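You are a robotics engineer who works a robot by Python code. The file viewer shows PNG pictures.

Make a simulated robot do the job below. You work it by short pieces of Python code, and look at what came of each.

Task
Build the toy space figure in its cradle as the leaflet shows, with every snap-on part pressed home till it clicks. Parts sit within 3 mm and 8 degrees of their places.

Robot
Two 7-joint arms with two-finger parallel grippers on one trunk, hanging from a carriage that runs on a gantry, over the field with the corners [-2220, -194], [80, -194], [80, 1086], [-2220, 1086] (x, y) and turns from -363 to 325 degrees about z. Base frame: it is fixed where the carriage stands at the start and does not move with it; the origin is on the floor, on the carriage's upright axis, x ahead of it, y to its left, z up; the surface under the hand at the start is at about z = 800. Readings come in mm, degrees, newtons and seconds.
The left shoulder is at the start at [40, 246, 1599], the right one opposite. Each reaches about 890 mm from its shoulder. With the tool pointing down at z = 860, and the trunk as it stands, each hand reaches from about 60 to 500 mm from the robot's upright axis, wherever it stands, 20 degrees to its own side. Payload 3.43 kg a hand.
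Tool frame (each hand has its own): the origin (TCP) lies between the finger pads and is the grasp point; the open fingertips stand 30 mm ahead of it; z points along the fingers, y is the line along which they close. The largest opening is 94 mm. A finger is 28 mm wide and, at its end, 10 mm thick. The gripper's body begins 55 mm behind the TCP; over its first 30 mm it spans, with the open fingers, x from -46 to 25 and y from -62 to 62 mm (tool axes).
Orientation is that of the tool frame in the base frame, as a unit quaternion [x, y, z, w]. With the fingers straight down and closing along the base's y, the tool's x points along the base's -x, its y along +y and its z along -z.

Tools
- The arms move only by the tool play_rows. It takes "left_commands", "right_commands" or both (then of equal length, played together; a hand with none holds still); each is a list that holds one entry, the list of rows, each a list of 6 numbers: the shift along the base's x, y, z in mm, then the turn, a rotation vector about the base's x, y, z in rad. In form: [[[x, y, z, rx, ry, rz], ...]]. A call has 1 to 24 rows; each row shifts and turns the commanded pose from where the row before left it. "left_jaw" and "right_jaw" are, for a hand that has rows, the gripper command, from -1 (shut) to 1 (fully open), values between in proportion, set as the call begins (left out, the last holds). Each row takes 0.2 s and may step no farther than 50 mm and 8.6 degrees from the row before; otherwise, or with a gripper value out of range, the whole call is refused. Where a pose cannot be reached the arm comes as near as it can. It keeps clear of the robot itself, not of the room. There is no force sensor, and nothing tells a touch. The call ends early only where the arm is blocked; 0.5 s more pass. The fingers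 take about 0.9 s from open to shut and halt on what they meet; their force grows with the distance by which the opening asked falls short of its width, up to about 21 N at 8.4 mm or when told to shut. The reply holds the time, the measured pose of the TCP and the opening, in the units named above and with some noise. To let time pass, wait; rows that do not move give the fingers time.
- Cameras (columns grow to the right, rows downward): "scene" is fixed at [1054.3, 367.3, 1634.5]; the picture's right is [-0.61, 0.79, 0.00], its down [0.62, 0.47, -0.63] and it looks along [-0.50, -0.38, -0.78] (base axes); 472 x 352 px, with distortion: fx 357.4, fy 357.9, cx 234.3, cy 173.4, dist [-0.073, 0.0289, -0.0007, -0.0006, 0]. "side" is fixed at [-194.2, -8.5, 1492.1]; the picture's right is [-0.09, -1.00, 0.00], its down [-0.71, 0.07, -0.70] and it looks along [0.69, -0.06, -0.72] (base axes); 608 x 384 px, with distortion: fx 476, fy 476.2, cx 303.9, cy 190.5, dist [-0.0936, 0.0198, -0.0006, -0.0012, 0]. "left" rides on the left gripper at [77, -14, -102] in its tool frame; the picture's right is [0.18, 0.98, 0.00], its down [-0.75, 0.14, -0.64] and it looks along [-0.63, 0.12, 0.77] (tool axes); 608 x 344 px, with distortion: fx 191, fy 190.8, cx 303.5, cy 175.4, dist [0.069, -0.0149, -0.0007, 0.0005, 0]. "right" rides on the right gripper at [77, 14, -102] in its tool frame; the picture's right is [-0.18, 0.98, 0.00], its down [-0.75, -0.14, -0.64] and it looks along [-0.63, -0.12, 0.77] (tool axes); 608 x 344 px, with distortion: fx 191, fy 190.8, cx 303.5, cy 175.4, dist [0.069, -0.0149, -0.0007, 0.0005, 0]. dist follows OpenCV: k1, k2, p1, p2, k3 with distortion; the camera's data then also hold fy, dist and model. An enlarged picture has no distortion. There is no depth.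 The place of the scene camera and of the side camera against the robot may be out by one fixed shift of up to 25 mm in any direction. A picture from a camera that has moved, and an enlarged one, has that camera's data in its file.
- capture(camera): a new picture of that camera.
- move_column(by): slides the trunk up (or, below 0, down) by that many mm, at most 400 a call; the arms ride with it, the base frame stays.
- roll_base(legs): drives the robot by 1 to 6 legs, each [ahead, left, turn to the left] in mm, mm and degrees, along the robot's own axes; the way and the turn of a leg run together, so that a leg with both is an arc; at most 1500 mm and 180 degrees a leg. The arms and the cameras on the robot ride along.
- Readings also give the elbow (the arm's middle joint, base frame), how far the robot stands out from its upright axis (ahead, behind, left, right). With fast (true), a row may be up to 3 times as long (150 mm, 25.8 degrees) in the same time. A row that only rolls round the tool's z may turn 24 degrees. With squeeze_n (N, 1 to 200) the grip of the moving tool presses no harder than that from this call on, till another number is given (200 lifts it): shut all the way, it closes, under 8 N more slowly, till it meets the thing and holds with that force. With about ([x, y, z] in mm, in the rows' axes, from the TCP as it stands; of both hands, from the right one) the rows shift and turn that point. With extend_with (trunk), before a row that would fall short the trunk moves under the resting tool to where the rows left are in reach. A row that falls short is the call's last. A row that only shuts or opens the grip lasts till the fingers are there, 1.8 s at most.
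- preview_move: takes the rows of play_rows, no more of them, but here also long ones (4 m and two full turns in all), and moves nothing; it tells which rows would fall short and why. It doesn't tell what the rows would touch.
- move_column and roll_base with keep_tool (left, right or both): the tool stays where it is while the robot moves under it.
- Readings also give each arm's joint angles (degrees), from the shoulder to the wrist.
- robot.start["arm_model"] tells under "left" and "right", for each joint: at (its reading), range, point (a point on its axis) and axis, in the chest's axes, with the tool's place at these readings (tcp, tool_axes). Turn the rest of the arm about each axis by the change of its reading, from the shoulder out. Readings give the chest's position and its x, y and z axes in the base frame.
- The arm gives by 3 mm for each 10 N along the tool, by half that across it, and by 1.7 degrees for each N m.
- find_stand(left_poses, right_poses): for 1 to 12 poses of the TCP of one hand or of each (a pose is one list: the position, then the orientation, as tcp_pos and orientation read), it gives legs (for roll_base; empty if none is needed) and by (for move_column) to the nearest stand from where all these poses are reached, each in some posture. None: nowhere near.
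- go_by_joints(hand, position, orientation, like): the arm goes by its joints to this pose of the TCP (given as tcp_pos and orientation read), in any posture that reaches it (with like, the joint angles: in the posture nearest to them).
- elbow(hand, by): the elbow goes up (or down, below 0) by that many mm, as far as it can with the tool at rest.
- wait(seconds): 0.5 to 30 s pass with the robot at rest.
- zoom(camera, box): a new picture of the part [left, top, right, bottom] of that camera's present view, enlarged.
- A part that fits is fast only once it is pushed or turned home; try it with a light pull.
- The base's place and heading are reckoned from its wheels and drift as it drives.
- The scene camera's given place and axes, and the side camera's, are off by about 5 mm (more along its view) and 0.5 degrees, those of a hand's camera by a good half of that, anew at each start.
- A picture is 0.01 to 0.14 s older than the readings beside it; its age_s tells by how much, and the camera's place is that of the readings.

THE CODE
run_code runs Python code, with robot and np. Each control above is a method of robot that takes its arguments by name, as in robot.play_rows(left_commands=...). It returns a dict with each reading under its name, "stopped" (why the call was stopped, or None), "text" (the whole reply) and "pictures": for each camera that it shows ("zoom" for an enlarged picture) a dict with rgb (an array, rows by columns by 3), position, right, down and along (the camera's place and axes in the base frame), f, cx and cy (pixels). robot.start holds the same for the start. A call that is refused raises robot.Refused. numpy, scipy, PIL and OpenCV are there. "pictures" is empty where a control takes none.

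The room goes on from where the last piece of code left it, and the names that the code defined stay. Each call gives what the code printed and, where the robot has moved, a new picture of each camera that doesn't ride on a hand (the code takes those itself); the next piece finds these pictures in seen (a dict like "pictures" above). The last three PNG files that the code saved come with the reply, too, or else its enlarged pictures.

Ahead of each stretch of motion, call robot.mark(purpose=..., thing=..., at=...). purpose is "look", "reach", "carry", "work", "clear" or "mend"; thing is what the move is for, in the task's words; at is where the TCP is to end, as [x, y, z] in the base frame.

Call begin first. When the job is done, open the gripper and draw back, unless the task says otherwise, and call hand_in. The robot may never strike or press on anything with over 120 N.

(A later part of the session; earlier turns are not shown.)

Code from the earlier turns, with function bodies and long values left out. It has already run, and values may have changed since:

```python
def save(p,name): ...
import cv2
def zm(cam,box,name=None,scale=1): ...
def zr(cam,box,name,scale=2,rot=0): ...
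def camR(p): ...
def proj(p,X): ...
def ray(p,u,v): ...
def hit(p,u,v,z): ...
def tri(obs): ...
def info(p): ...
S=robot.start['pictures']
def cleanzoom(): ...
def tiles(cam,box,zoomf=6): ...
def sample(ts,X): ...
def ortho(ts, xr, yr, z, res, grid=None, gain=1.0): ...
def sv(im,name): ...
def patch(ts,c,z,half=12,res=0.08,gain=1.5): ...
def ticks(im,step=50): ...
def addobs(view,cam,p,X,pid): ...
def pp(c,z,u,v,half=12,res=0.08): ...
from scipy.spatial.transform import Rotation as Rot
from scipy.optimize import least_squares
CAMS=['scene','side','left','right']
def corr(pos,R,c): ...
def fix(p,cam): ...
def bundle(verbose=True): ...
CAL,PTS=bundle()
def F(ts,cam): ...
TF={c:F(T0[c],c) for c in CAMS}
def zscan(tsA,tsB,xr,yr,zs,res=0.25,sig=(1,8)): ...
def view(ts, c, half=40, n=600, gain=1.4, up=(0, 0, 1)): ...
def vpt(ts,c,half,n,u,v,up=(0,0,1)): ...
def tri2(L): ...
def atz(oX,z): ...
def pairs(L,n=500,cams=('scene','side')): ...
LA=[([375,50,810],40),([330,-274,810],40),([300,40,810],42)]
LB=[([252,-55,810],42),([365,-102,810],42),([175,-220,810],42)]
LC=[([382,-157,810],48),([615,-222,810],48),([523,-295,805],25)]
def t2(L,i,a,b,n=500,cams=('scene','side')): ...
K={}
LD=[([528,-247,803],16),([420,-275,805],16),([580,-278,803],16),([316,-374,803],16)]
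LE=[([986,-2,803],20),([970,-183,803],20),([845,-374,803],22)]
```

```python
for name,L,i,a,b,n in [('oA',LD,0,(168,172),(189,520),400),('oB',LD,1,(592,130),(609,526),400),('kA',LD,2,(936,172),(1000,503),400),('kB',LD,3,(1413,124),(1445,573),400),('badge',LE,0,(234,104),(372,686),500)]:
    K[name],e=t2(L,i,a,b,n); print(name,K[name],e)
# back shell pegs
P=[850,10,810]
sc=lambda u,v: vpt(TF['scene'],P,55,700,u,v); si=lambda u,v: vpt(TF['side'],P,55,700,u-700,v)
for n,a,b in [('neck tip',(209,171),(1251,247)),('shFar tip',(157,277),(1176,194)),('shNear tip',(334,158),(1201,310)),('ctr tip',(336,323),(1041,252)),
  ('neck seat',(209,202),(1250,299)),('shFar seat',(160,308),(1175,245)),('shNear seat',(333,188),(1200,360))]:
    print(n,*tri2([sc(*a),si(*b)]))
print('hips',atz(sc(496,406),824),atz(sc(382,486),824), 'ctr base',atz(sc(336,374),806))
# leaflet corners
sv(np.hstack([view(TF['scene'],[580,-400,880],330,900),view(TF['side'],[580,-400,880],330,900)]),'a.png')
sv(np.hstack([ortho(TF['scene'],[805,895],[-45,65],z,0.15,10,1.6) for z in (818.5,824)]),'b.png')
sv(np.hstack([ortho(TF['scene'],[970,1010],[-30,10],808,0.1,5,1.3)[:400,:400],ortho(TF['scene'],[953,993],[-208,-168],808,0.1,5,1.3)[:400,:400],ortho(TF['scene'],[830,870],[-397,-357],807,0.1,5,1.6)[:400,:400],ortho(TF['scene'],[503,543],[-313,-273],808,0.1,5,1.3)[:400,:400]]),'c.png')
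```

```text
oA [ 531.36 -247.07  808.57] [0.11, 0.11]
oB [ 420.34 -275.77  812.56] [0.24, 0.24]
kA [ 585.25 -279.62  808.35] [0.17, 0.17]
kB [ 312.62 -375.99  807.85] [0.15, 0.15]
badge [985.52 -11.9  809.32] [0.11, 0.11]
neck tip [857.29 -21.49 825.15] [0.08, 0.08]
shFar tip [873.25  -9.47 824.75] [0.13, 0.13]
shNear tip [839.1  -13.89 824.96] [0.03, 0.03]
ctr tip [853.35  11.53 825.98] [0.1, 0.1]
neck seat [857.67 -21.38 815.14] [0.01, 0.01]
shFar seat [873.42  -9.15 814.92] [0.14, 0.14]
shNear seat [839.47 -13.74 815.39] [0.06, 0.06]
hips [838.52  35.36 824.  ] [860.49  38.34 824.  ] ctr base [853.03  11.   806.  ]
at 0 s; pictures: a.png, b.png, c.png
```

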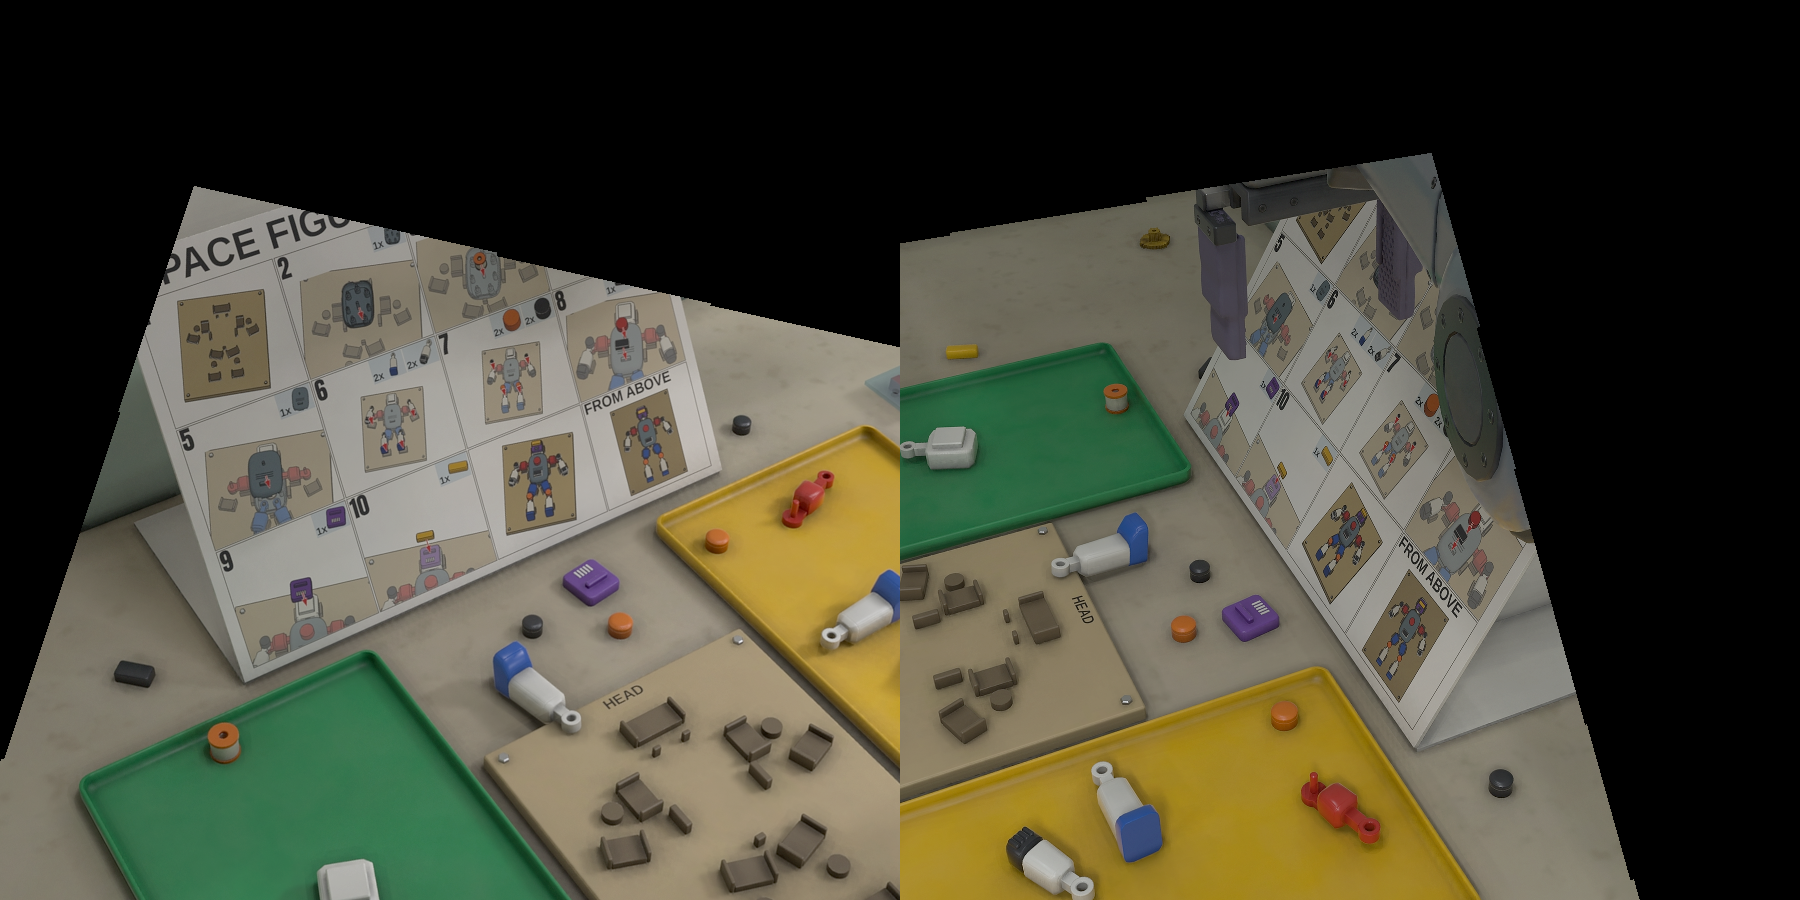

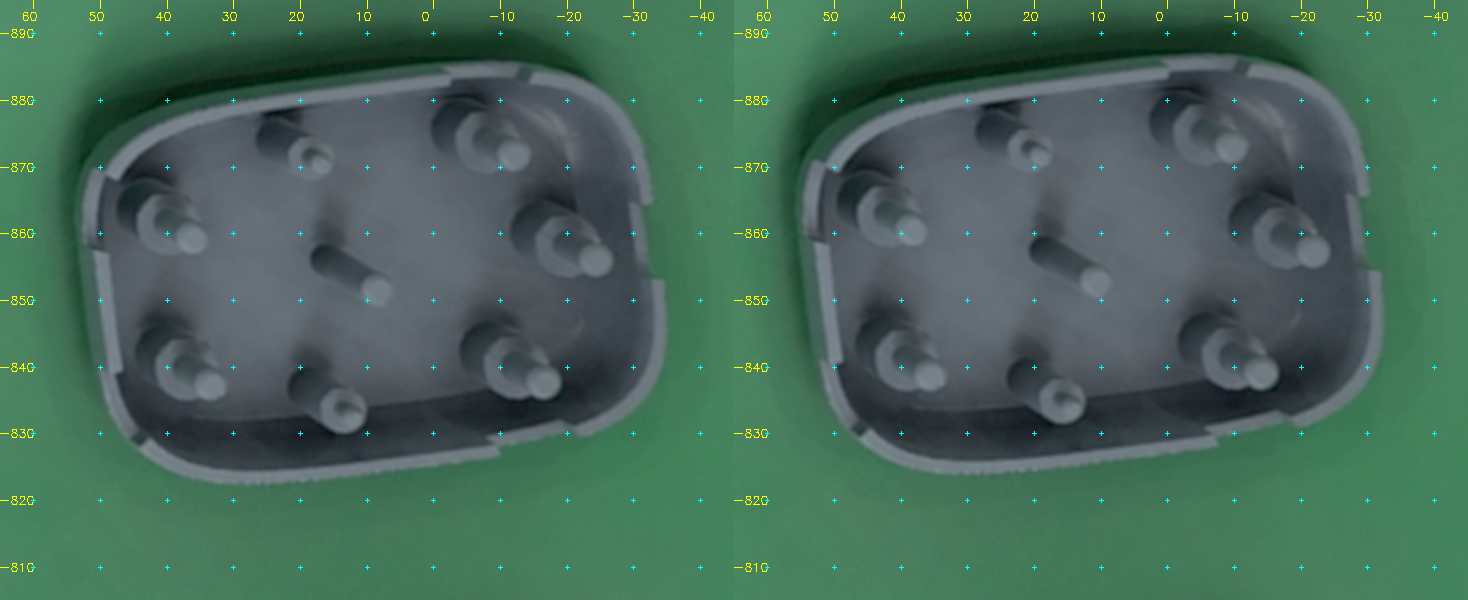

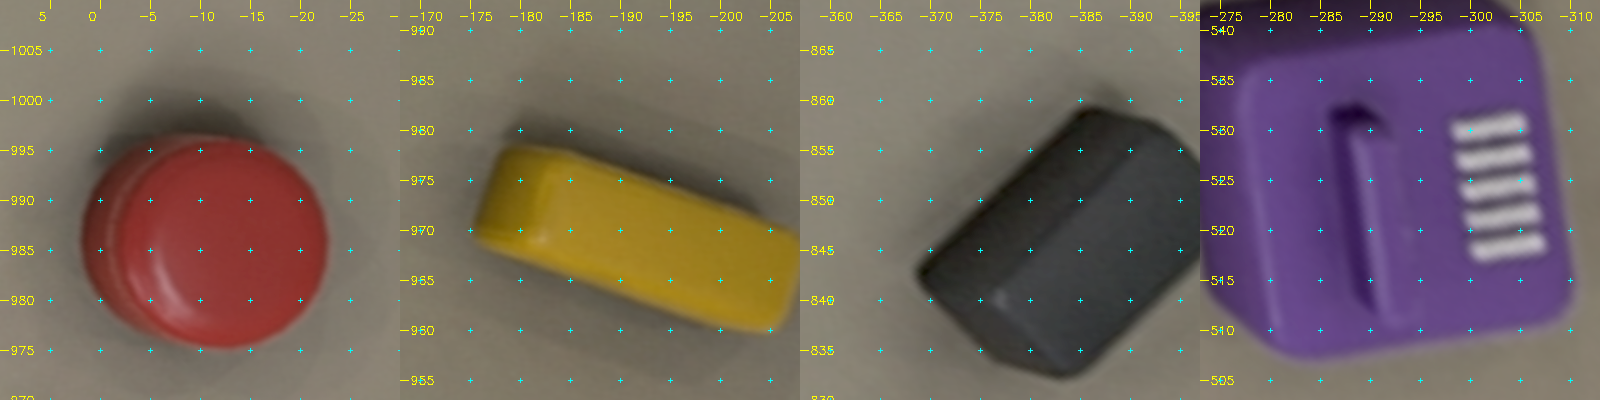

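```python
def Rt(psi):
    a=np.radians(psi); x=np.array([np.cos(a),np.sin(a),0]); z=np.array([0,0,-1.]); return np.column_stack([x,np.cross(z,x),z])
def Q(psi): return list(np.round(Rot.from_matrix(Rt(psi)).as_quat(),5))
P=[580,-400,880]
sc=lambda u,v: vpt(TF['scene'],P,330,900,u,v); si=lambda u,v: vpt(TF['side'],P,330,900,u-900,v)
print('leaf low corners',tri2([sc(246,681),si(1185,413)]),tri2([sc(721,470),si(1416,746)]))
print('cap on leaf',tri2([sc(511,320),si(1432,405)]), tri2([sc(458,467),si(1327,455)]))
print('wall foot',atz(sc(100,524),799),atz(sc(175,497),799))
Ss=fix(S['scene'],'scene')
for uv in [(40,95),(148,27)]:
    r=ray(Ss,*uv); print(uv,[ (Ss['position']+r*(x-Ss['position'][0])/r[0]).round(0) for x in (787,360)])
for nm,poses in dict(F1=[[853,11,836]+Q(97),[821,-294,836]+Q(180),[812,-138,836]+Q(70),[573,-93,846]+Q(90)],
   F2=[[985,-12,831]+Q(180),[968,-193,831]+Q(160),[846,-386,831]+Q(130),[573,-93,876]+Q(180)],
   N=[[375,50,836]+Q(38),[330,-274,836]+Q(-161),[252,-55,836]+Q(114),[175,-220,836]+Q(-140),[313,-376,831]+Q(180),[573,-93,846]+Q(-90)]).items():
    for h in ('left','right'):
        r=robot.find_stand(**{h+'_poses':poses}); print(nm,h,r['text'])
r=robot.preview_move(left_commands=[[[100,-100,-100,0,0,0],[0,0,0,0,0,1.5]]]); print(r)
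```

```text
leaf low corners (array([ 782.43, -341.02,  805.28]), [1.14, 1.14]) (array([ 362.3 , -341.93,  803.51]), [1.0, 1.0])
cap on leaf (array([ 509.75, -428.  ,  953.21]), [0.23, 0.23]) (array([ 583.47, -383.08,  877.62]), [0.43, 0.43])
wall foot [ 805.59 -547.06  799.  ] [ 743.66 -545.    799.  ]
(40, 95) [array([ 787., -478., 1070.]), array([  360., -1845.,   132.])]
(148, 27) [array([ 787.,   18., 1414.]), array([ 360., -534., 1041.])]
F1 left legs: [[80.3, -150.0, 0.0], [0.0, 0.0, -60.0]]
by: -400.0
F1 right legs: [[80.3, 0.0, 0.0], [0.0, 0.0, 60.0]]
by: -400.0
F2 left legs: None
by: None
F2 right legs: None
by: None
N left legs: [[0.0, -190.4, 0.0], [0.0, 0.0, -15.0]]
by: -300.0
N right legs: [[0.0, 0.0, 15.0]]
by: -300.0
{'stopped': None, 'text': 'left hand would fall short: row 1, 2 (row 1: the arm is stretched; short by 37.0 mm and 0.0 degrees; the last pose is in reach with the trunk moved by -200.0 mm; with extend_with the robot looks for a place from which the rows are in reach)', 'left hand would fall short': 'row 1, 2 (row 1: the arm is stretched; short by 37.0 mm and 0.0 degrees; the last pose is in reach with the trunk moved by -200.0 mm; with extend_with the robot looks for a place from which the rows are in reach)', 'pictures': {}}
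at 0 s; pictures: scene, side
```

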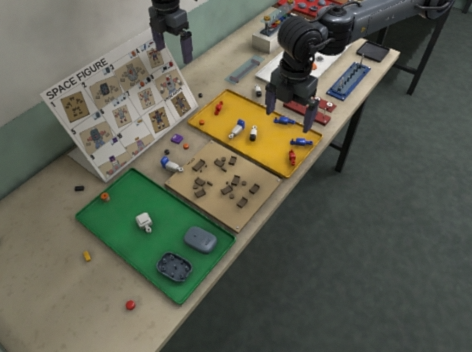

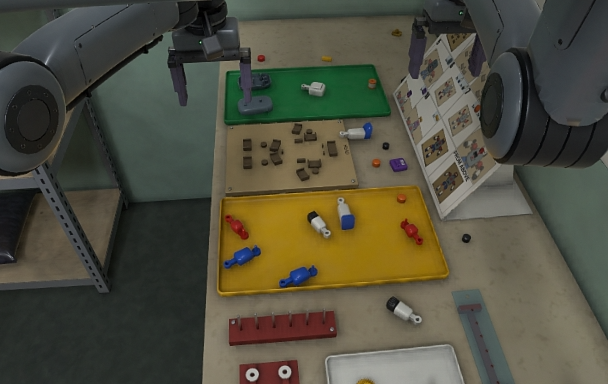

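```python
AM=robot.start['arm_model']
def fk(h,q):
    m=AM[h]; R=np.eye(3); t=np.zeros(3); pts=[]
    for i in range(7):
        p=np.array(m['point'][i]); a=np.array(m['axis'][i]); a=a/np.linalg.norm(a)
        pts.append(R@p+t)
        Ri=Rot.from_rotvec(a*np.radians(q[i]-m['at'][i])).as_matrix()
        t=R@(p-Ri@p)+t; R=R@Ri
    return R@np.array(m['tcp'])+t, R@np.array(m['tool_axes']).T, np.array(pts)
def Rz(d): return Rot.from_euler('z',d,degrees=True).as_matrix()
def fkw(h,q,st):
    c=np.array([st[0],st[1],st[3]]); p,R,pts=fk(h,q); Z=Rz(st[2]); return Z@p+c,Z@R,pts@Z.T+c
def ik(h,pos,R,st,q0,w=0.02,qpref=None):
    rg=np.array(AM[h]['range']); qp=np.array(q0 if qpref is None else qpref,float)
    def f(q):
        p,Rr,_=fkw(h,q,st)
        return np.concatenate([p-pos,Rot.from_matrix(Rr@R.T).as_rotvec()*300,(q-qp)*w*np.array([1,1,1,1,1,1,0.1])])
    s=least_squares(f,np.clip(q0,rg[:,0]+1.1,rg[:,1]-1.1),bounds=(rg[:,0]+1,rg[:,1]-1))
    r=f(s.x); return s.x,np.linalg.norm(r[:6])
def ikm(h,pos,psi,st,qp):
    best=None
    for j7 in (-120,0,120):
        q0=np.array(qp,float); q0[6]=j7; qq=np.array(qp,float); qq[6]=0
        q,e=ik(h,np.array(pos,float),Rt(psi),st,q0,qpref=qq)
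        if best is None or e<best[1]-0.3: best=(q,e)
    return best
qL=np.array(AM['left']['at']); qR=np.array(AM['right']['at'])
print(fk('left',[0,0,0,0,0,0,0])[2].round(0), fk('left',[0,0,0,0,0,0,0])[0].round(0))
def show(st,L,h='left',qp=[10,20,0,80,0,-80,0]):
    print('stand',st)
    for n,pos,psi in L:
        q,e=ikm(h,pos,psi,st,qp); print('  %-8s'%n,q.round(0),'err %.1f'%e,'elbow',fkw(h,q,st)[2][3].round(0))
LF=[('back',[853,11,836],97),('spool',[821,-294,836],180),('head',[812,-138,836],70),('cr90',[573,-93,846],90),('cr180',[573,-93,846],180),('cr-90',[573,-30,846],-90),('cr0',[530,-112,846],0)]
LN=[('uA',[375,50,836],38),('uB',[330,-274,836],-161),('tA',[300,40,836],119),('tB',[252,-55,836],114),('fB',[175,-220,836],-140),('kB',[313,-376,831],90),('front',[757,10,836],97)]
LG=[('badge',[985,-12,831],180),('visor',[968,-193,831],160),('belt',[846,-386,831],130),('cr180',[573,-93,876],180)]
show((80,-100,-55,1300),LF+LN)
show((80,-150,-80,1220),LG)
```

```text
[[  40.  173.    0.]
 [  40.  246.    0.]
 [  40.  246. -102.]
 [  71.  246. -339.]
 [  40.  246. -622.]
 [  40.  246. -700.]
 [  40.  246. -755.]] [  40.  246. -890.]
stand (80, -100, -55, 1300)
  back     [ 17.  23.  50.  69.  10. -97. -91.] err 0.0 elbow [ 492.    9. 1016.]
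  spool    [ 36.  15.  20.  51.   1. -90.  29.] err 0.0 elbow [ 509. -112. 1056.]
  head     [  19.   15.   34.   74.    8.  -99. -100.] err 0.0 elbow [ 465.  -37. 1004.]
  cr90     [ -17.   -4.   26.  123.   16. -106.  -76.] err 0.0 elbow [256.  64. 968.]
  cr180    [ -17.   -3.   26.  123.   16. -106.   14.] err 0.0 elbow [257.  65. 968.]
  cr-90    [ -38.   58.   19.  120.  -83.  -33. -112.] err 0.0 elbow [ 499.  243. 1149.]
  cr0      [ -23.   -4.   19.  127.   14. -105. -158.] err 0.0 elbow [234.  85. 976.]
  uA       [-65.  10.  31. 141. -75. -57. -20.] err 0.0 elbow [ 201.  288. 1136.]
  uB       [  59.   30.  -96.  117.  -83.  -34. -110.] err 0.0 elbow [ 571. -126. 1137.]
  tA       [  35.   69. -146.  143.   46.  -64.   59.] err 3.8 elbow [ 592.  140. 1173.]
  tB       [-36.  49. -44. 142. -22. -84.  73.] err 0.0 elbow [ 433.  246. 1093.]
  fB       [ -31.   -7.  -28.  121.  -73. -111. -171.] err 0.1 elbow [172.  95. 999.]
  kB       [  -1.   -1.  -32.  105.   -6. -105.    2.] err 0.0 elbow [298. -19. 961.]
  front    [   4.   11.   49.   92.   16. -104.  -94.] err 0.0 elbow [401.  22. 974.]
stand (80, -150, -80, 1220)
  badge    [ -2.  62.  92.  23.   5. -84. -17.] err 0.1 elbow [ 637.  -87. 1087.]
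  visor    [ 17.  48.  66.  45.  10. -94. -25.] err 0.0 elbow [ 607. -171. 1025.]
  belt     [  20.   28.   46.   72.   13. -106.  -35.] err 0.0 elbow [ 526. -232.  956.]
  cr180    [ -65.  146.  -68.  139.   46.  -10. -171.] err 35.3 elbow [ 584. -349. 1321.]
at 0 s; pictures: none, as the robot has not moved
```

```python
def grab(cam,c,half,zoomf=6):
    # tiles of this camera round the 3D point c (half in mm), calibrated
    p0=fix(robot.capture(camera=cam)['pictures'][cam],cam)
    c=np.asarray(c,float); a=(c-p0['position']); a/=np.linalg.norm(a); r=np.cross(a,[0,0,1.]); r/=np.linalg.norm(r); d=np.cross(a,r)
    uv=proj(p0,np.array([c+i*half*r+j*half*d for i in(-1,1) for j in (-1,1)]))
    return F(tiles(cam,[*uv.min(0),*uv.max(0)],zoomf),cam)
cR=[454.7,-318,1095]; cL=[458.8,61.5,1062]
GR={c:grab(c,cR,70) for c in ('scene','side')}
sv(np.hstack([view(GR[c],cR,70,800,1.8) for c in GR]),'a.png')
p=zm('right',[150,100,470,280]); sv(cv2.resize((255*(p['rgb']/255.)**(1/1.6)).astype(np.uint8),None,fx=2,fy=2,interpolation=cv2.INTER_CUBIC),'b.png'); pfing=p
Sd=fix(S['side'],'side'); print('rack foot',hit(Sd,105,288,0), hit(Sd,122,203,0))
print(zm('left',[200,100,300,160])['position'])
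```

```text
rack foot [801.79741545 626.62511944   0.        ] [ 1.23228023e+03  6.34774236e+02 -2.27373675e-13]
[ 381.5   47.6 1168.5]
at 0 s; pictures: a.png, b.png
```

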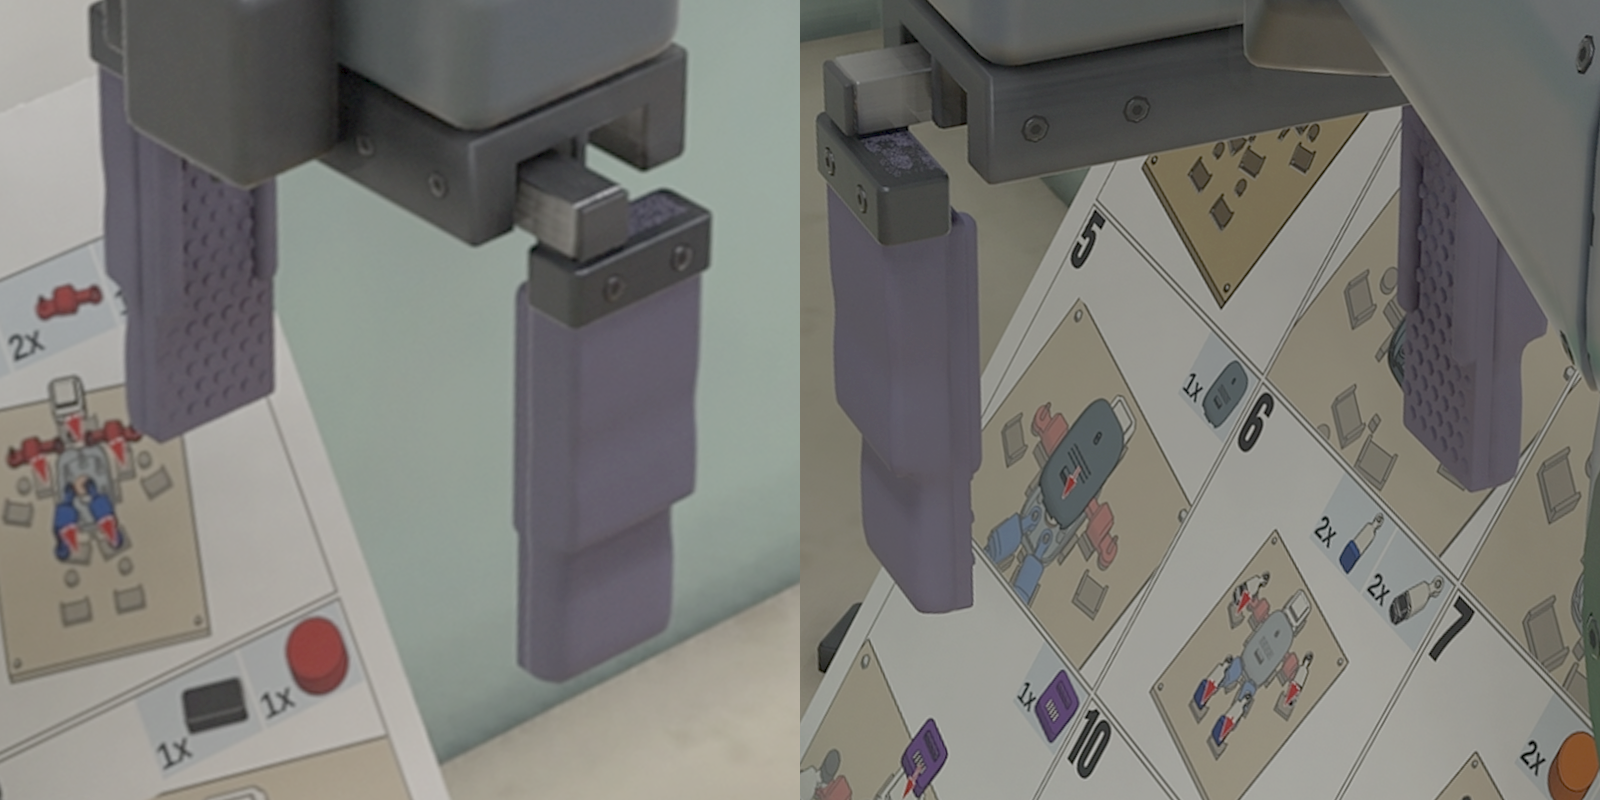

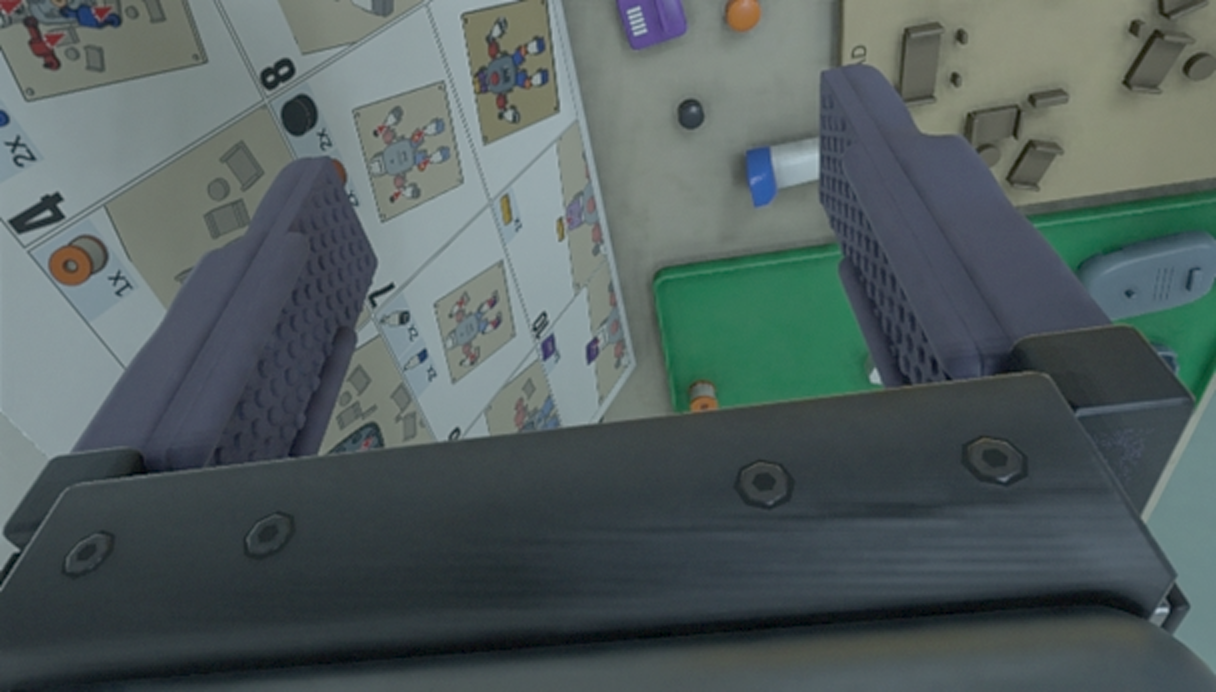

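```python
def vproj(ts,c,half,n,X,up=(0,0,1)):
    c=np.asarray(c,float); o=np.asarray(ts[0]['position']); a=(c-o)/np.linalg.norm(c-o)
    r=np.cross(a,up); r/=np.linalg.norm(r); d=np.cross(a,r)
    Y=np.asarray(X,float)-o; Y=Y*(np.linalg.norm(c-o)/(Y@a))[...,None]+o-c
    return np.stack([(Y@r+half)/(2*half)*(n-1),(Y@d+half)/(2*half)*(n-1)],-1)
def drawl(im,uv,col=(255,255,0),closed=False):
    cv2.polylines(im,[np.round(uv*16).astype(np.int32)],closed,col,1,cv2.LINE_AA,4)
def fingerlines(w):
    L=[]
    for s in(-1,1):
        y0=s*w/2;y1=s*(w/2+10)
        L.append(np.array([[14,y0,30],[14,y1,30],[-14,y1,30],[-14,y0,30],[14,y0,30]]))
        for x in(-14,14):
            for y in (y0,y1): L.append(np.array([[x,y,30],[x,y,10]]))
    return L
def overlay(ts,c,half,n,lines,gain=1.5,col=(255,255,0)):
    im=np.ascontiguousarray(view(ts,c,half,n,gain))
    for l in lines: drawl(im,vproj(ts,c,half,n,l),col)
    return im
tcpR=np.array([454.7,-318.0,1100.2])
FL=[l@Rt(180).T+tcpR for l in fingerlines(94)]
GR['right']=F(tiles('right',[205,130,255,190])+tiles('right',[355,110,400,170]),'right')
sv(np.vstack([np.hstack([overlay(GR[c],tcpR+[0,s*52,-24],25,500,FL,1.8) for c in GR]) for s in(-1,1)]),'a.png')
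```

```text
at 0 s; pictures: a.png
```

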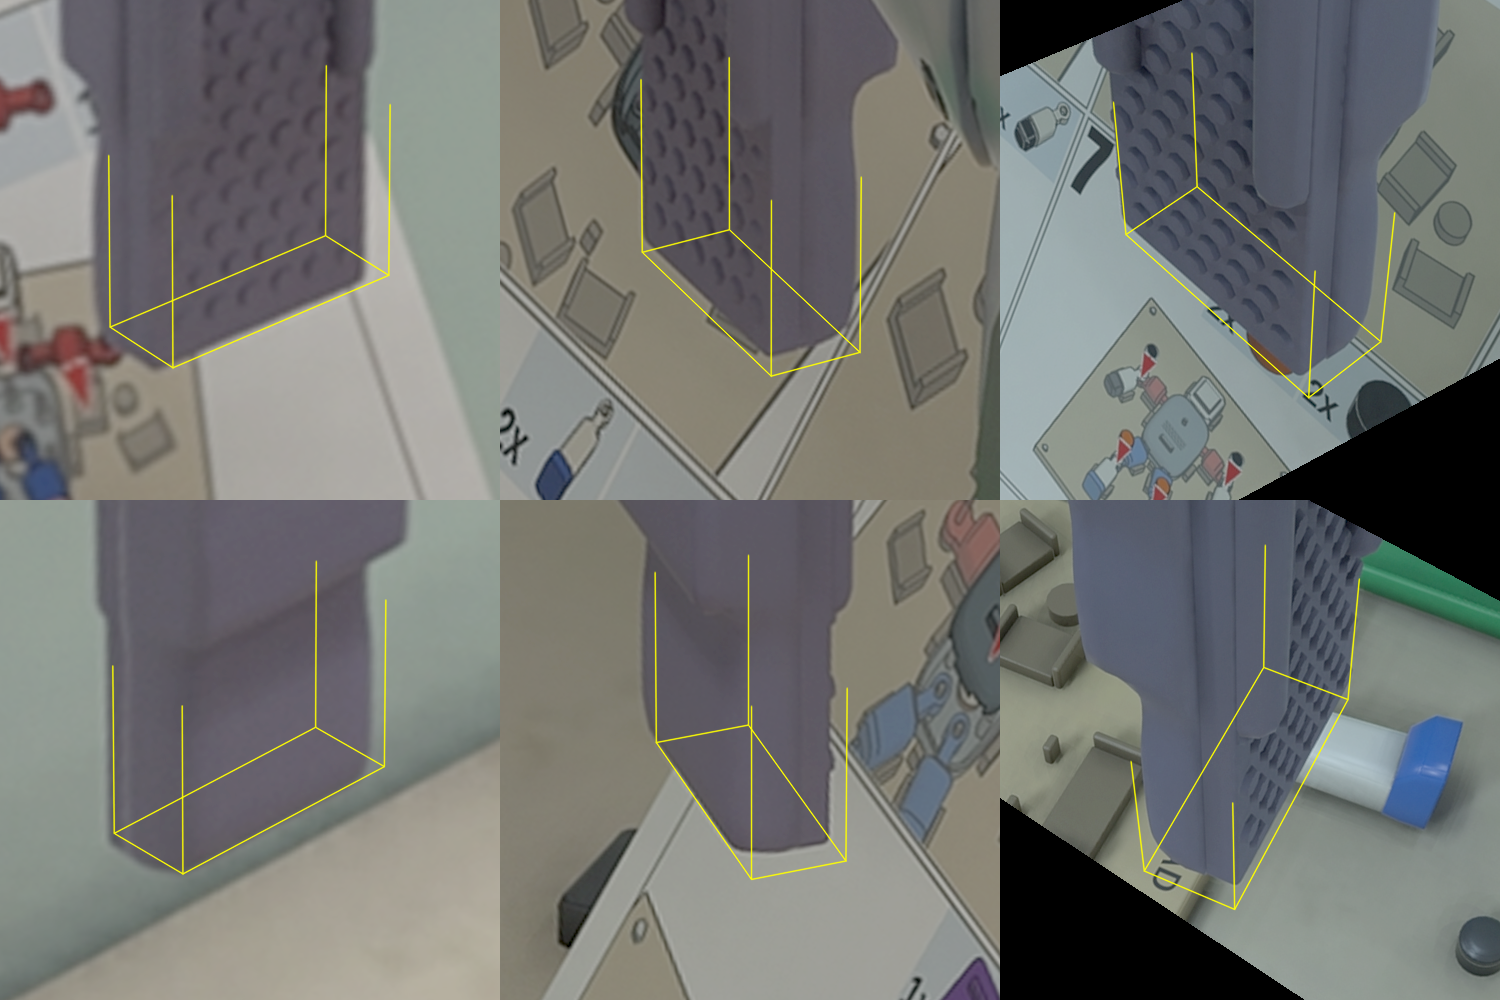

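```python
qp=[10,15,0,80,0,-85,0]
show((80,30,45,1318),[('back',[853,11,843],97),('spool',[821,-294,843],90),('spool',[821,-294,843],135),('head',[812,-138,836],70),('cr90',[573,-93,852],90),('cr90h',[573,-160,856],90),('cr90 up',[573,-93,920],90),('crm90',[573,-93,852],-90)],'right',qp)
show((80,80,12,1350),[('uA',[375,50,838],218),('uB',[330,-274,838],199),('tA',[300,40,838],119),('tB',[252,-55,838],114),('tB',[252,-55,838],294),('fB',[175,-220,836],-140),('fA',[355,-100,838],-148),('sA',[390,-152,838],180),('sB',[615,-215,836],85),('kB',[313,-376,831],90),('front',[757,10,836],97),
  ('th1',[596,-25,855],-108),('th2',[550,-25,855],-72),('th1',[596,-25,855],72),('th2',[550,-25,855],108),('ua',[620,-113,855],180),('fa',[648,-85,855],-110),('sh',[602,20,855],-90)],'right',qp)
show((80,100,80,1230),[('badge',[985,-12,831],180),('visor',[968,-193,831],160),('belt',[846,-386,831],130),('cr180',[573,-93,876],180),('face',[523,-293,831],97)],'right',qp)
```

```text
stand (80, 30, 45, 1318)
  back     [  60.   41.  -58.   21.  -73.  -18. -171.] err 0.2 elbow [ 599.  -83. 1197.]
  spool    [  27.   74.  -48.   43.  -66.    4. -171.] err 0.1 elbow [ 558. -291. 1223.]
  spool    [ 16.  28.  58.  61.   9. -93.  19.] err 0.0 elbow [ 479. -177. 1047.]
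  head     [  20.   50.    6.   49.  -83.  -46. -154.] err 0.0 elbow [ 540. -229. 1126.]
  cr90     [ -25.   63.    5.  115.  -80.  -32. -120.] err 0.0 elbow [ 470. -355. 1166.]
  cr90h    [ -42.   54.   27.  115.  -83.  -33. -133.] err 0.0 elbow [ 407. -389. 1158.]
  cr90 up  [ -33.   73.   16.  125.  -83.  -22. -108.] err 0.0 elbow [ 497. -364. 1226.]
  crm90    [ -16.   -6.   32.  120.   16. -104.  -93.] err 0.0 elbow [ 222. -153.  985.]
stand (80, 80, 12, 1350)
  uA       [-16.   8. -29. 114.  -7. -97.  11.] err 0.0 elbow [ 112. -199. 1018.]
  uB       [-26. -21.  36. 125.  19. -92. -67.] err 0.0 elbow [  30.  -77. 1049.]
  tA       [-22.  17. -37. 121. -10. -94. 123.] err 0.0 elbow [  87. -252. 1036.]
  tB       [  24.   44.  -83.  128.  -83.  -61. -116.] err 0.1 elbow [ 324. -339. 1111.]
  tB       [-41.  26. -25. 131.  -8. -84. -59.] err 0.0 elbow [  18. -323. 1098.]
  fB       [-65.  -9.  28. 133. -49. -61.  -3.] err 0.0 elbow [-125. -178. 1183.]
  fA       [-35.   3.  -4. 126.   3. -91. -18.] err 0.0 elbow [   8. -202. 1055.]
  sA       [-30.  -4.   8. 123.   7. -93.  -4.] err 0.0 elbow [  28. -163. 1041.]
  sB       [  27.   42.  -28.   72.  -83.  -41. -160.] err 0.0 elbow [ 356. -335. 1131.]
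  kB       [ -24.   98.  -50.  116.  -17.  -18. -157.] err 0.0 elbow [ 268. -478. 1363.]
  front    [ 45.  -2.  -3.  32.  -1. -78.  99.] err 0.0 elbow [ 423.  -83. 1134.]
  th1      [  9.  -1.  -5.  90.  -0. -99. -55.] err 0.0 elbow [ 250. -129. 1020.]
  th2      [   1.   -0.   -7.   99.   -0. -100.  -89.] err 0.0 elbow [ 208. -140. 1012.]
  th1      [  9.  -1.  -5.  90.   1. -99. 124.] err 0.0 elbow [ 250. -129. 1020.]
  th2      [  46.   36.  -67.   88.  -83.  -34. -143.] err 0.0 elbow [ 420. -277. 1156.]
  ua       [ 10.   2.   6.  89.   3. -99.   3.] err 0.0 elbow [ 260. -146. 1022.]
  fa       [ 15.   1.   4.  82.   1. -97. -63.] err 0.0 elbow [ 289. -136. 1032.]
  sh       [ 12.  -2.  -9.  86.  -2. -98. -67.] err 0.0 elbow [ 266. -114. 1026.]
stand (80, 100, 80, 1230)
  badge    [  2.  60.  88.  25.   6. -85. -15.] err 0.0 elbow [ 634.   50. 1086.]
  visor    [-31.  64. 124.  10.   0. -76.  -4.] err 24.7 elbow [ 626.  -38. 1132.]
  belt     [-50.  49. 146.  16.  -2. -78.  10.] err 30.5 elbow [ 564. -122. 1116.]
  cr180    [   6.  -11.  118.  132.    0. -114.  -38.] err 36.4 elbow [296. 122. 892.]
  face     [ -10.    5.  142.  104.    5. -114.   17.] err 0.3 elbow [363.  10. 903.]
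at 0 s; pictures: none, as the robot has not moved
```

```python
LOG=[]
def yaw(q):
    x=Rot.from_quat(q).as_matrix()[:,0]; return np.degrees(np.arctan2(x[1],x[0]))
def rep(r,tag=''):
    global LAST
    LAST=r; LOG.append((tag,{k:v for k,v in r.items() if k!='pictures'}))
    R=Rot.from_quat(r['right_orientation']).as_matrix()
    print(tag,'t',r['t'],'stop',r['stopped'],'tcp',r['right_tcp_pos'],'psi %.2f'%yaw(r['right_orientation']),'tilt',np.degrees(R[:2,2]).round(2),'w',r['right_width'],'| cmd',np.round(CMD,2),'\n    q',r['right_joint angles'],'elb',r['right_elbow'],'chest',r['chest position'],'hd',r['robot x, y, heading'][2],'L',r['left_tcp_pos'])
def path(wps,vmax=42,wmax=8.0,acc=14,blend=25,vend=None):
    # wps: list of [x,y,z,psi] after CMD; corners rounded; eased speed; returns rows
    P=np.array([CMD]+[list(w) for w in wps],float)
    sc=np.array([1,1,1,vmax/wmax]); P=P*sc
    keep=[0]+[i for i in range(1,len(P)) if np.linalg.norm(P[i]-P[i-1])>1e-6]; P=P[keep]
    if len(P)<2: return [[0]*6]
    pts=[P[0]]
    for i in range(1,len(P)-1):
        a=P[i]-P[i-1]; b=P[i+1]-P[i]; la=np.linalg.norm(a[:3])+1e-9; lb=np.linalg.norm(b[:3])+1e-9
        fa=min(blend/la,0.5); fb=min(blend*2/lb,0.5) if lb>la else min(blend/lb,0.5)
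        if la>lb: fa=min(blend*2/la,0.5)
        A=P[i]-a*fa; B=P[i]+b*fb
        for t in np.linspace(0,1,12): pts.append((1-t)**2*A+2*t*(1-t)*P[i]+t*t*B)
    pts.append(P[-1]); pts=np.array(pts)
    d=np.diff(pts,axis=0); s=np.concatenate([[0],np.cumsum(np.maximum(np.linalg.norm(d[:,:3],axis=1),np.abs(d[:,3])))])
    Ltot=s[-1]
    for n in range(1,60):
        k=np.arange(n); v=np.minimum(np.minimum(acc*(k+0.7),(vend or acc)*(n-k-0.3)),vmax)
        if v.sum()>=Ltot: break
    v=v*Ltot/v.sum(); ss=np.concatenate([[0],np.cumsum(v)])
    Pn=np.stack([np.interp(ss,s,pts[:,j]) for j in range(4)],1)/sc
    d=np.diff(Pn,axis=0)
    return [[float(a),float(b),float(c),0.,0.,float(np.radians(e))] for a,b,c,e in d]
def jaw(w): return float(np.clip(w/47-1,-1,1))
def play(rows,w=None,tag='',**kw):
    global CMD
    for i in range(0,len(rows),24):
        part=rows[i:i+24]
        if w is not None and i==0: kw2=dict(kw,right_jaw=jaw(w))
        else: kw2=dict(kw)
        r=robot.play_rows(right_commands=[part],**kw2)
        s=np.sum(part,0); CMD=CMD+np.array([s[0],s[1],s[2],np.degrees(s[5])])
        rep(r,tag)
        if r['stopped']: print(r['text']); raise RuntimeError('stopped')
    return r
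def go(wps,w=None,tag='',check=True,kw={},**pk):
    rows=path(wps,**pk)
    if check and len(rows)<=24:
        t=robot.preview_move(right_commands=[rows])['text']
        if 'would fall short' in t and 'no row' not in t and 'none' not in t.lower()[:45]:
            print('PREVIEW:',t); raise RuntimeError('preview')
    return play(rows,w,tag,**kw)
def leg(dx,dy,turn,hd):
    th=np.radians(turn); v=Rz(-hd-turn/2)[:2,:2]@[dx,dy]/np.sinc(th/2/np.pi); return [float(v[0]),float(v[1]),float(turn)]
CMD=np.array([454.7,-318,1100.2,180.])
print(robot.preview_move(right_commands=[[[10,0,0,0,0,0]]])['text'])
robot.mark(purpose="reach",thing="back shell",at=[853,11,843])
r=robot.roll_base(legs=[leg(78,30,45,0)]); print(r['text'])
```

```text
every row is in reach
t: 2.5
left_tcp_pos: [357.0, 399.1, 1067.6]
left_orientation: [-0.384, 0.923, 0.0, 0.0]
left_width: 94.1
left_joint angles: [10.1, -4.5, -22.7, 81.5, -3.1, -92.6, 26.2]
left_elbow: [20.2, 268.2, 1273.7]
right_tcp_pos: [624.0, 128.7, 1100.3]
right_orientation: [-0.385, 0.923, 0.0, 0.0]
right_width: 93.9
right_joint angles: [4.7, 0.9, 9.5, 94.4, 0.8, -99.2, -10.3]
right_elbow: [328.1, -78.3, 1261.8]
trunk travel left (down, up): [-752.0, 29.0]
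robot x, y, heading: [76.6, 30.4, 45.2]
stands out: [511.0, 94.0, 308.0, 380.0]
chest position: [77.0, 30.1, 1600.4]
chest axes: [[0.7041, 0.7101, -0.0001], [-0.7101, 0.7041, -0.0001], [-0.0001, 0.0001, 1.0]]
at 3 s; pictures: scene, side
```

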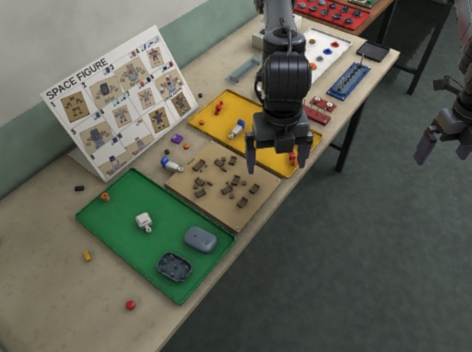

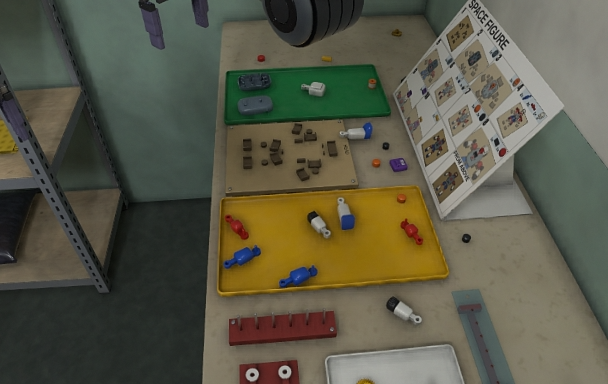

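```python
CMD=np.array([624.0,128.7,1100.3,225.2])
T1={}
T1['side']=tiles('side',[228,50,400,118])
p=robot.capture(camera='right')['pictures']['right']; save(p,'a.png')
print(proj(p,[[853,11,815],[821,-294,820],[671,64,814],[671,-186,814],[474,64,814],[474,-186,814],[985,-12,809]]).round())
P=[850,10,810]
sv(view(F(T1['side'],'side'),P,55,700),'b.png')
```

```text
[[199. 132.]
 [-17.   5.]
 [258.  70.]
 [ 74. -62.]
 [329. -86.]
 [202. -70.]
 [175. 165.]]
at 3 s; pictures: a.png, b.png
```

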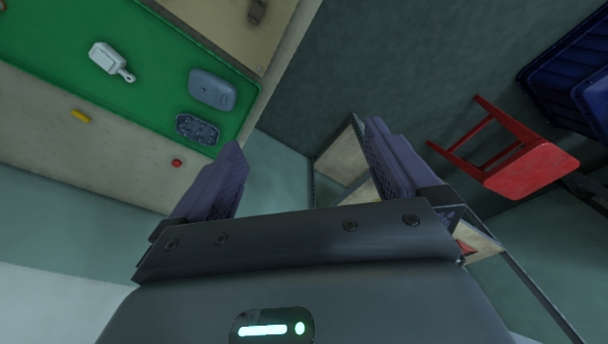

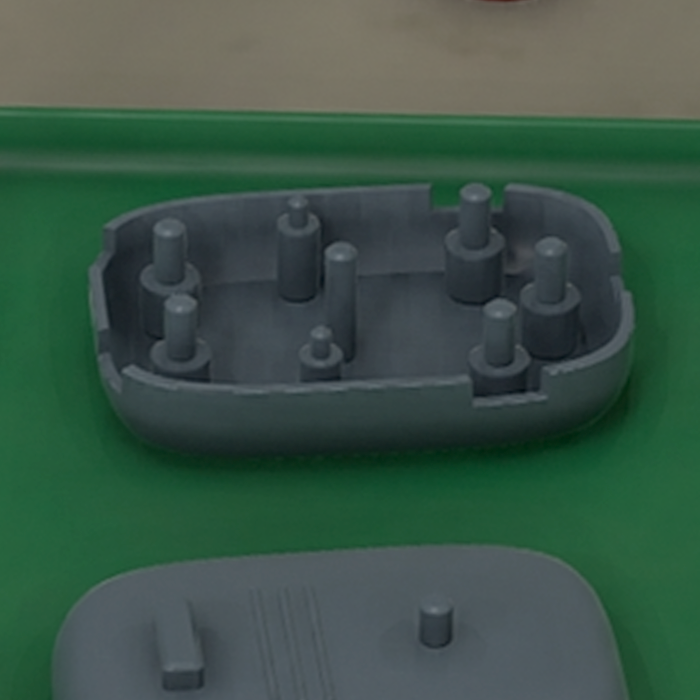

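```python
T1['right']=tiles('right',[60,0,275,175])
KP=dict(PTS)
KP.update(neck0=np.array([857.3,-21.5,825.1]),shF0=np.array([873.25,-9.5,825.]),shN0=np.array([839.1,-13.9,825.]),ctr0=np.array([853.35,11.5,826]),hipN0=np.array([838.8,35.8,825]),hipF0=np.array([860.7,38.8,825]),badge0=np.array([985.5,-11.9,809.3]))
P=[812,-138,810]
KP['headring0']=tri2([vpt(TF['scene'],P,40,600,317,410),vpt(TF['side'],P,40,600,737-600,232)])[0]; print(KP['headring0'])
RAD=dict(screw=3,spool=10.2,shinY=6.5,fpeg=2.3,redA=6.5,neck=2.4,shF=2.4,shN=2.4,ctr=2.4,hipN=2.4,hipF=2.4,badge=10.4,headring=6.5)
def sheet(ts,names,half=8,n=200,gain=1.6,pts=None):
    pts=pts or KP; ims=[]
    for k in names:
        c=pts[k]; res=2*half/n
        im=np.ascontiguousarray(ortho(ts,[c[0]-half,c[0]+half],[c[1]-half,c[1]+half],c[2],res,None,gain)[:n,:n])
        lo,hi=np.percentile(im,0.5),np.percentile(im,99.8); im=np.clip((im.astype(float)-lo)/(hi-lo+1)*255,0,255).astype(np.uint8)
        r=RAD.get(k.rstrip('0123456789'),0)/res
        for a in np.arange(0,360,30): cv2.circle(im,(int(round((n/2+r*np.cos(np.radians(a)))*16)),int(round((n/2+r*np.sin(np.radians(a)))*16))),16,(255,255,0),-1,cv2.LINE_AA,4)
        cv2.drawMarker(im,(n//2,n//2),(0,255,255),cv2.MARKER_CROSS,7,1); cv2.putText(im,k,(2,10),0,0.4,(255,255,0),1)
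        ims.append(im)
    return np.hstack(ims)
nm=['neck0','shF0','shN0','ctr0','hipN0','hipF0','fpeg0','headring0']
sv(np.vstack([sheet(TF['scene'],nm),sheet(F(T1['side'],'side'),nm),sheet(F(T1['right'],'right'),nm)]),'a.png')
sv(sheet(F(T1['right'],'right'),['screw0','badge0'],15,300),'b.png')
```

```text
[ 819.49 -117.    817.44]
at 3 s; pictures: a.png, b.png
```

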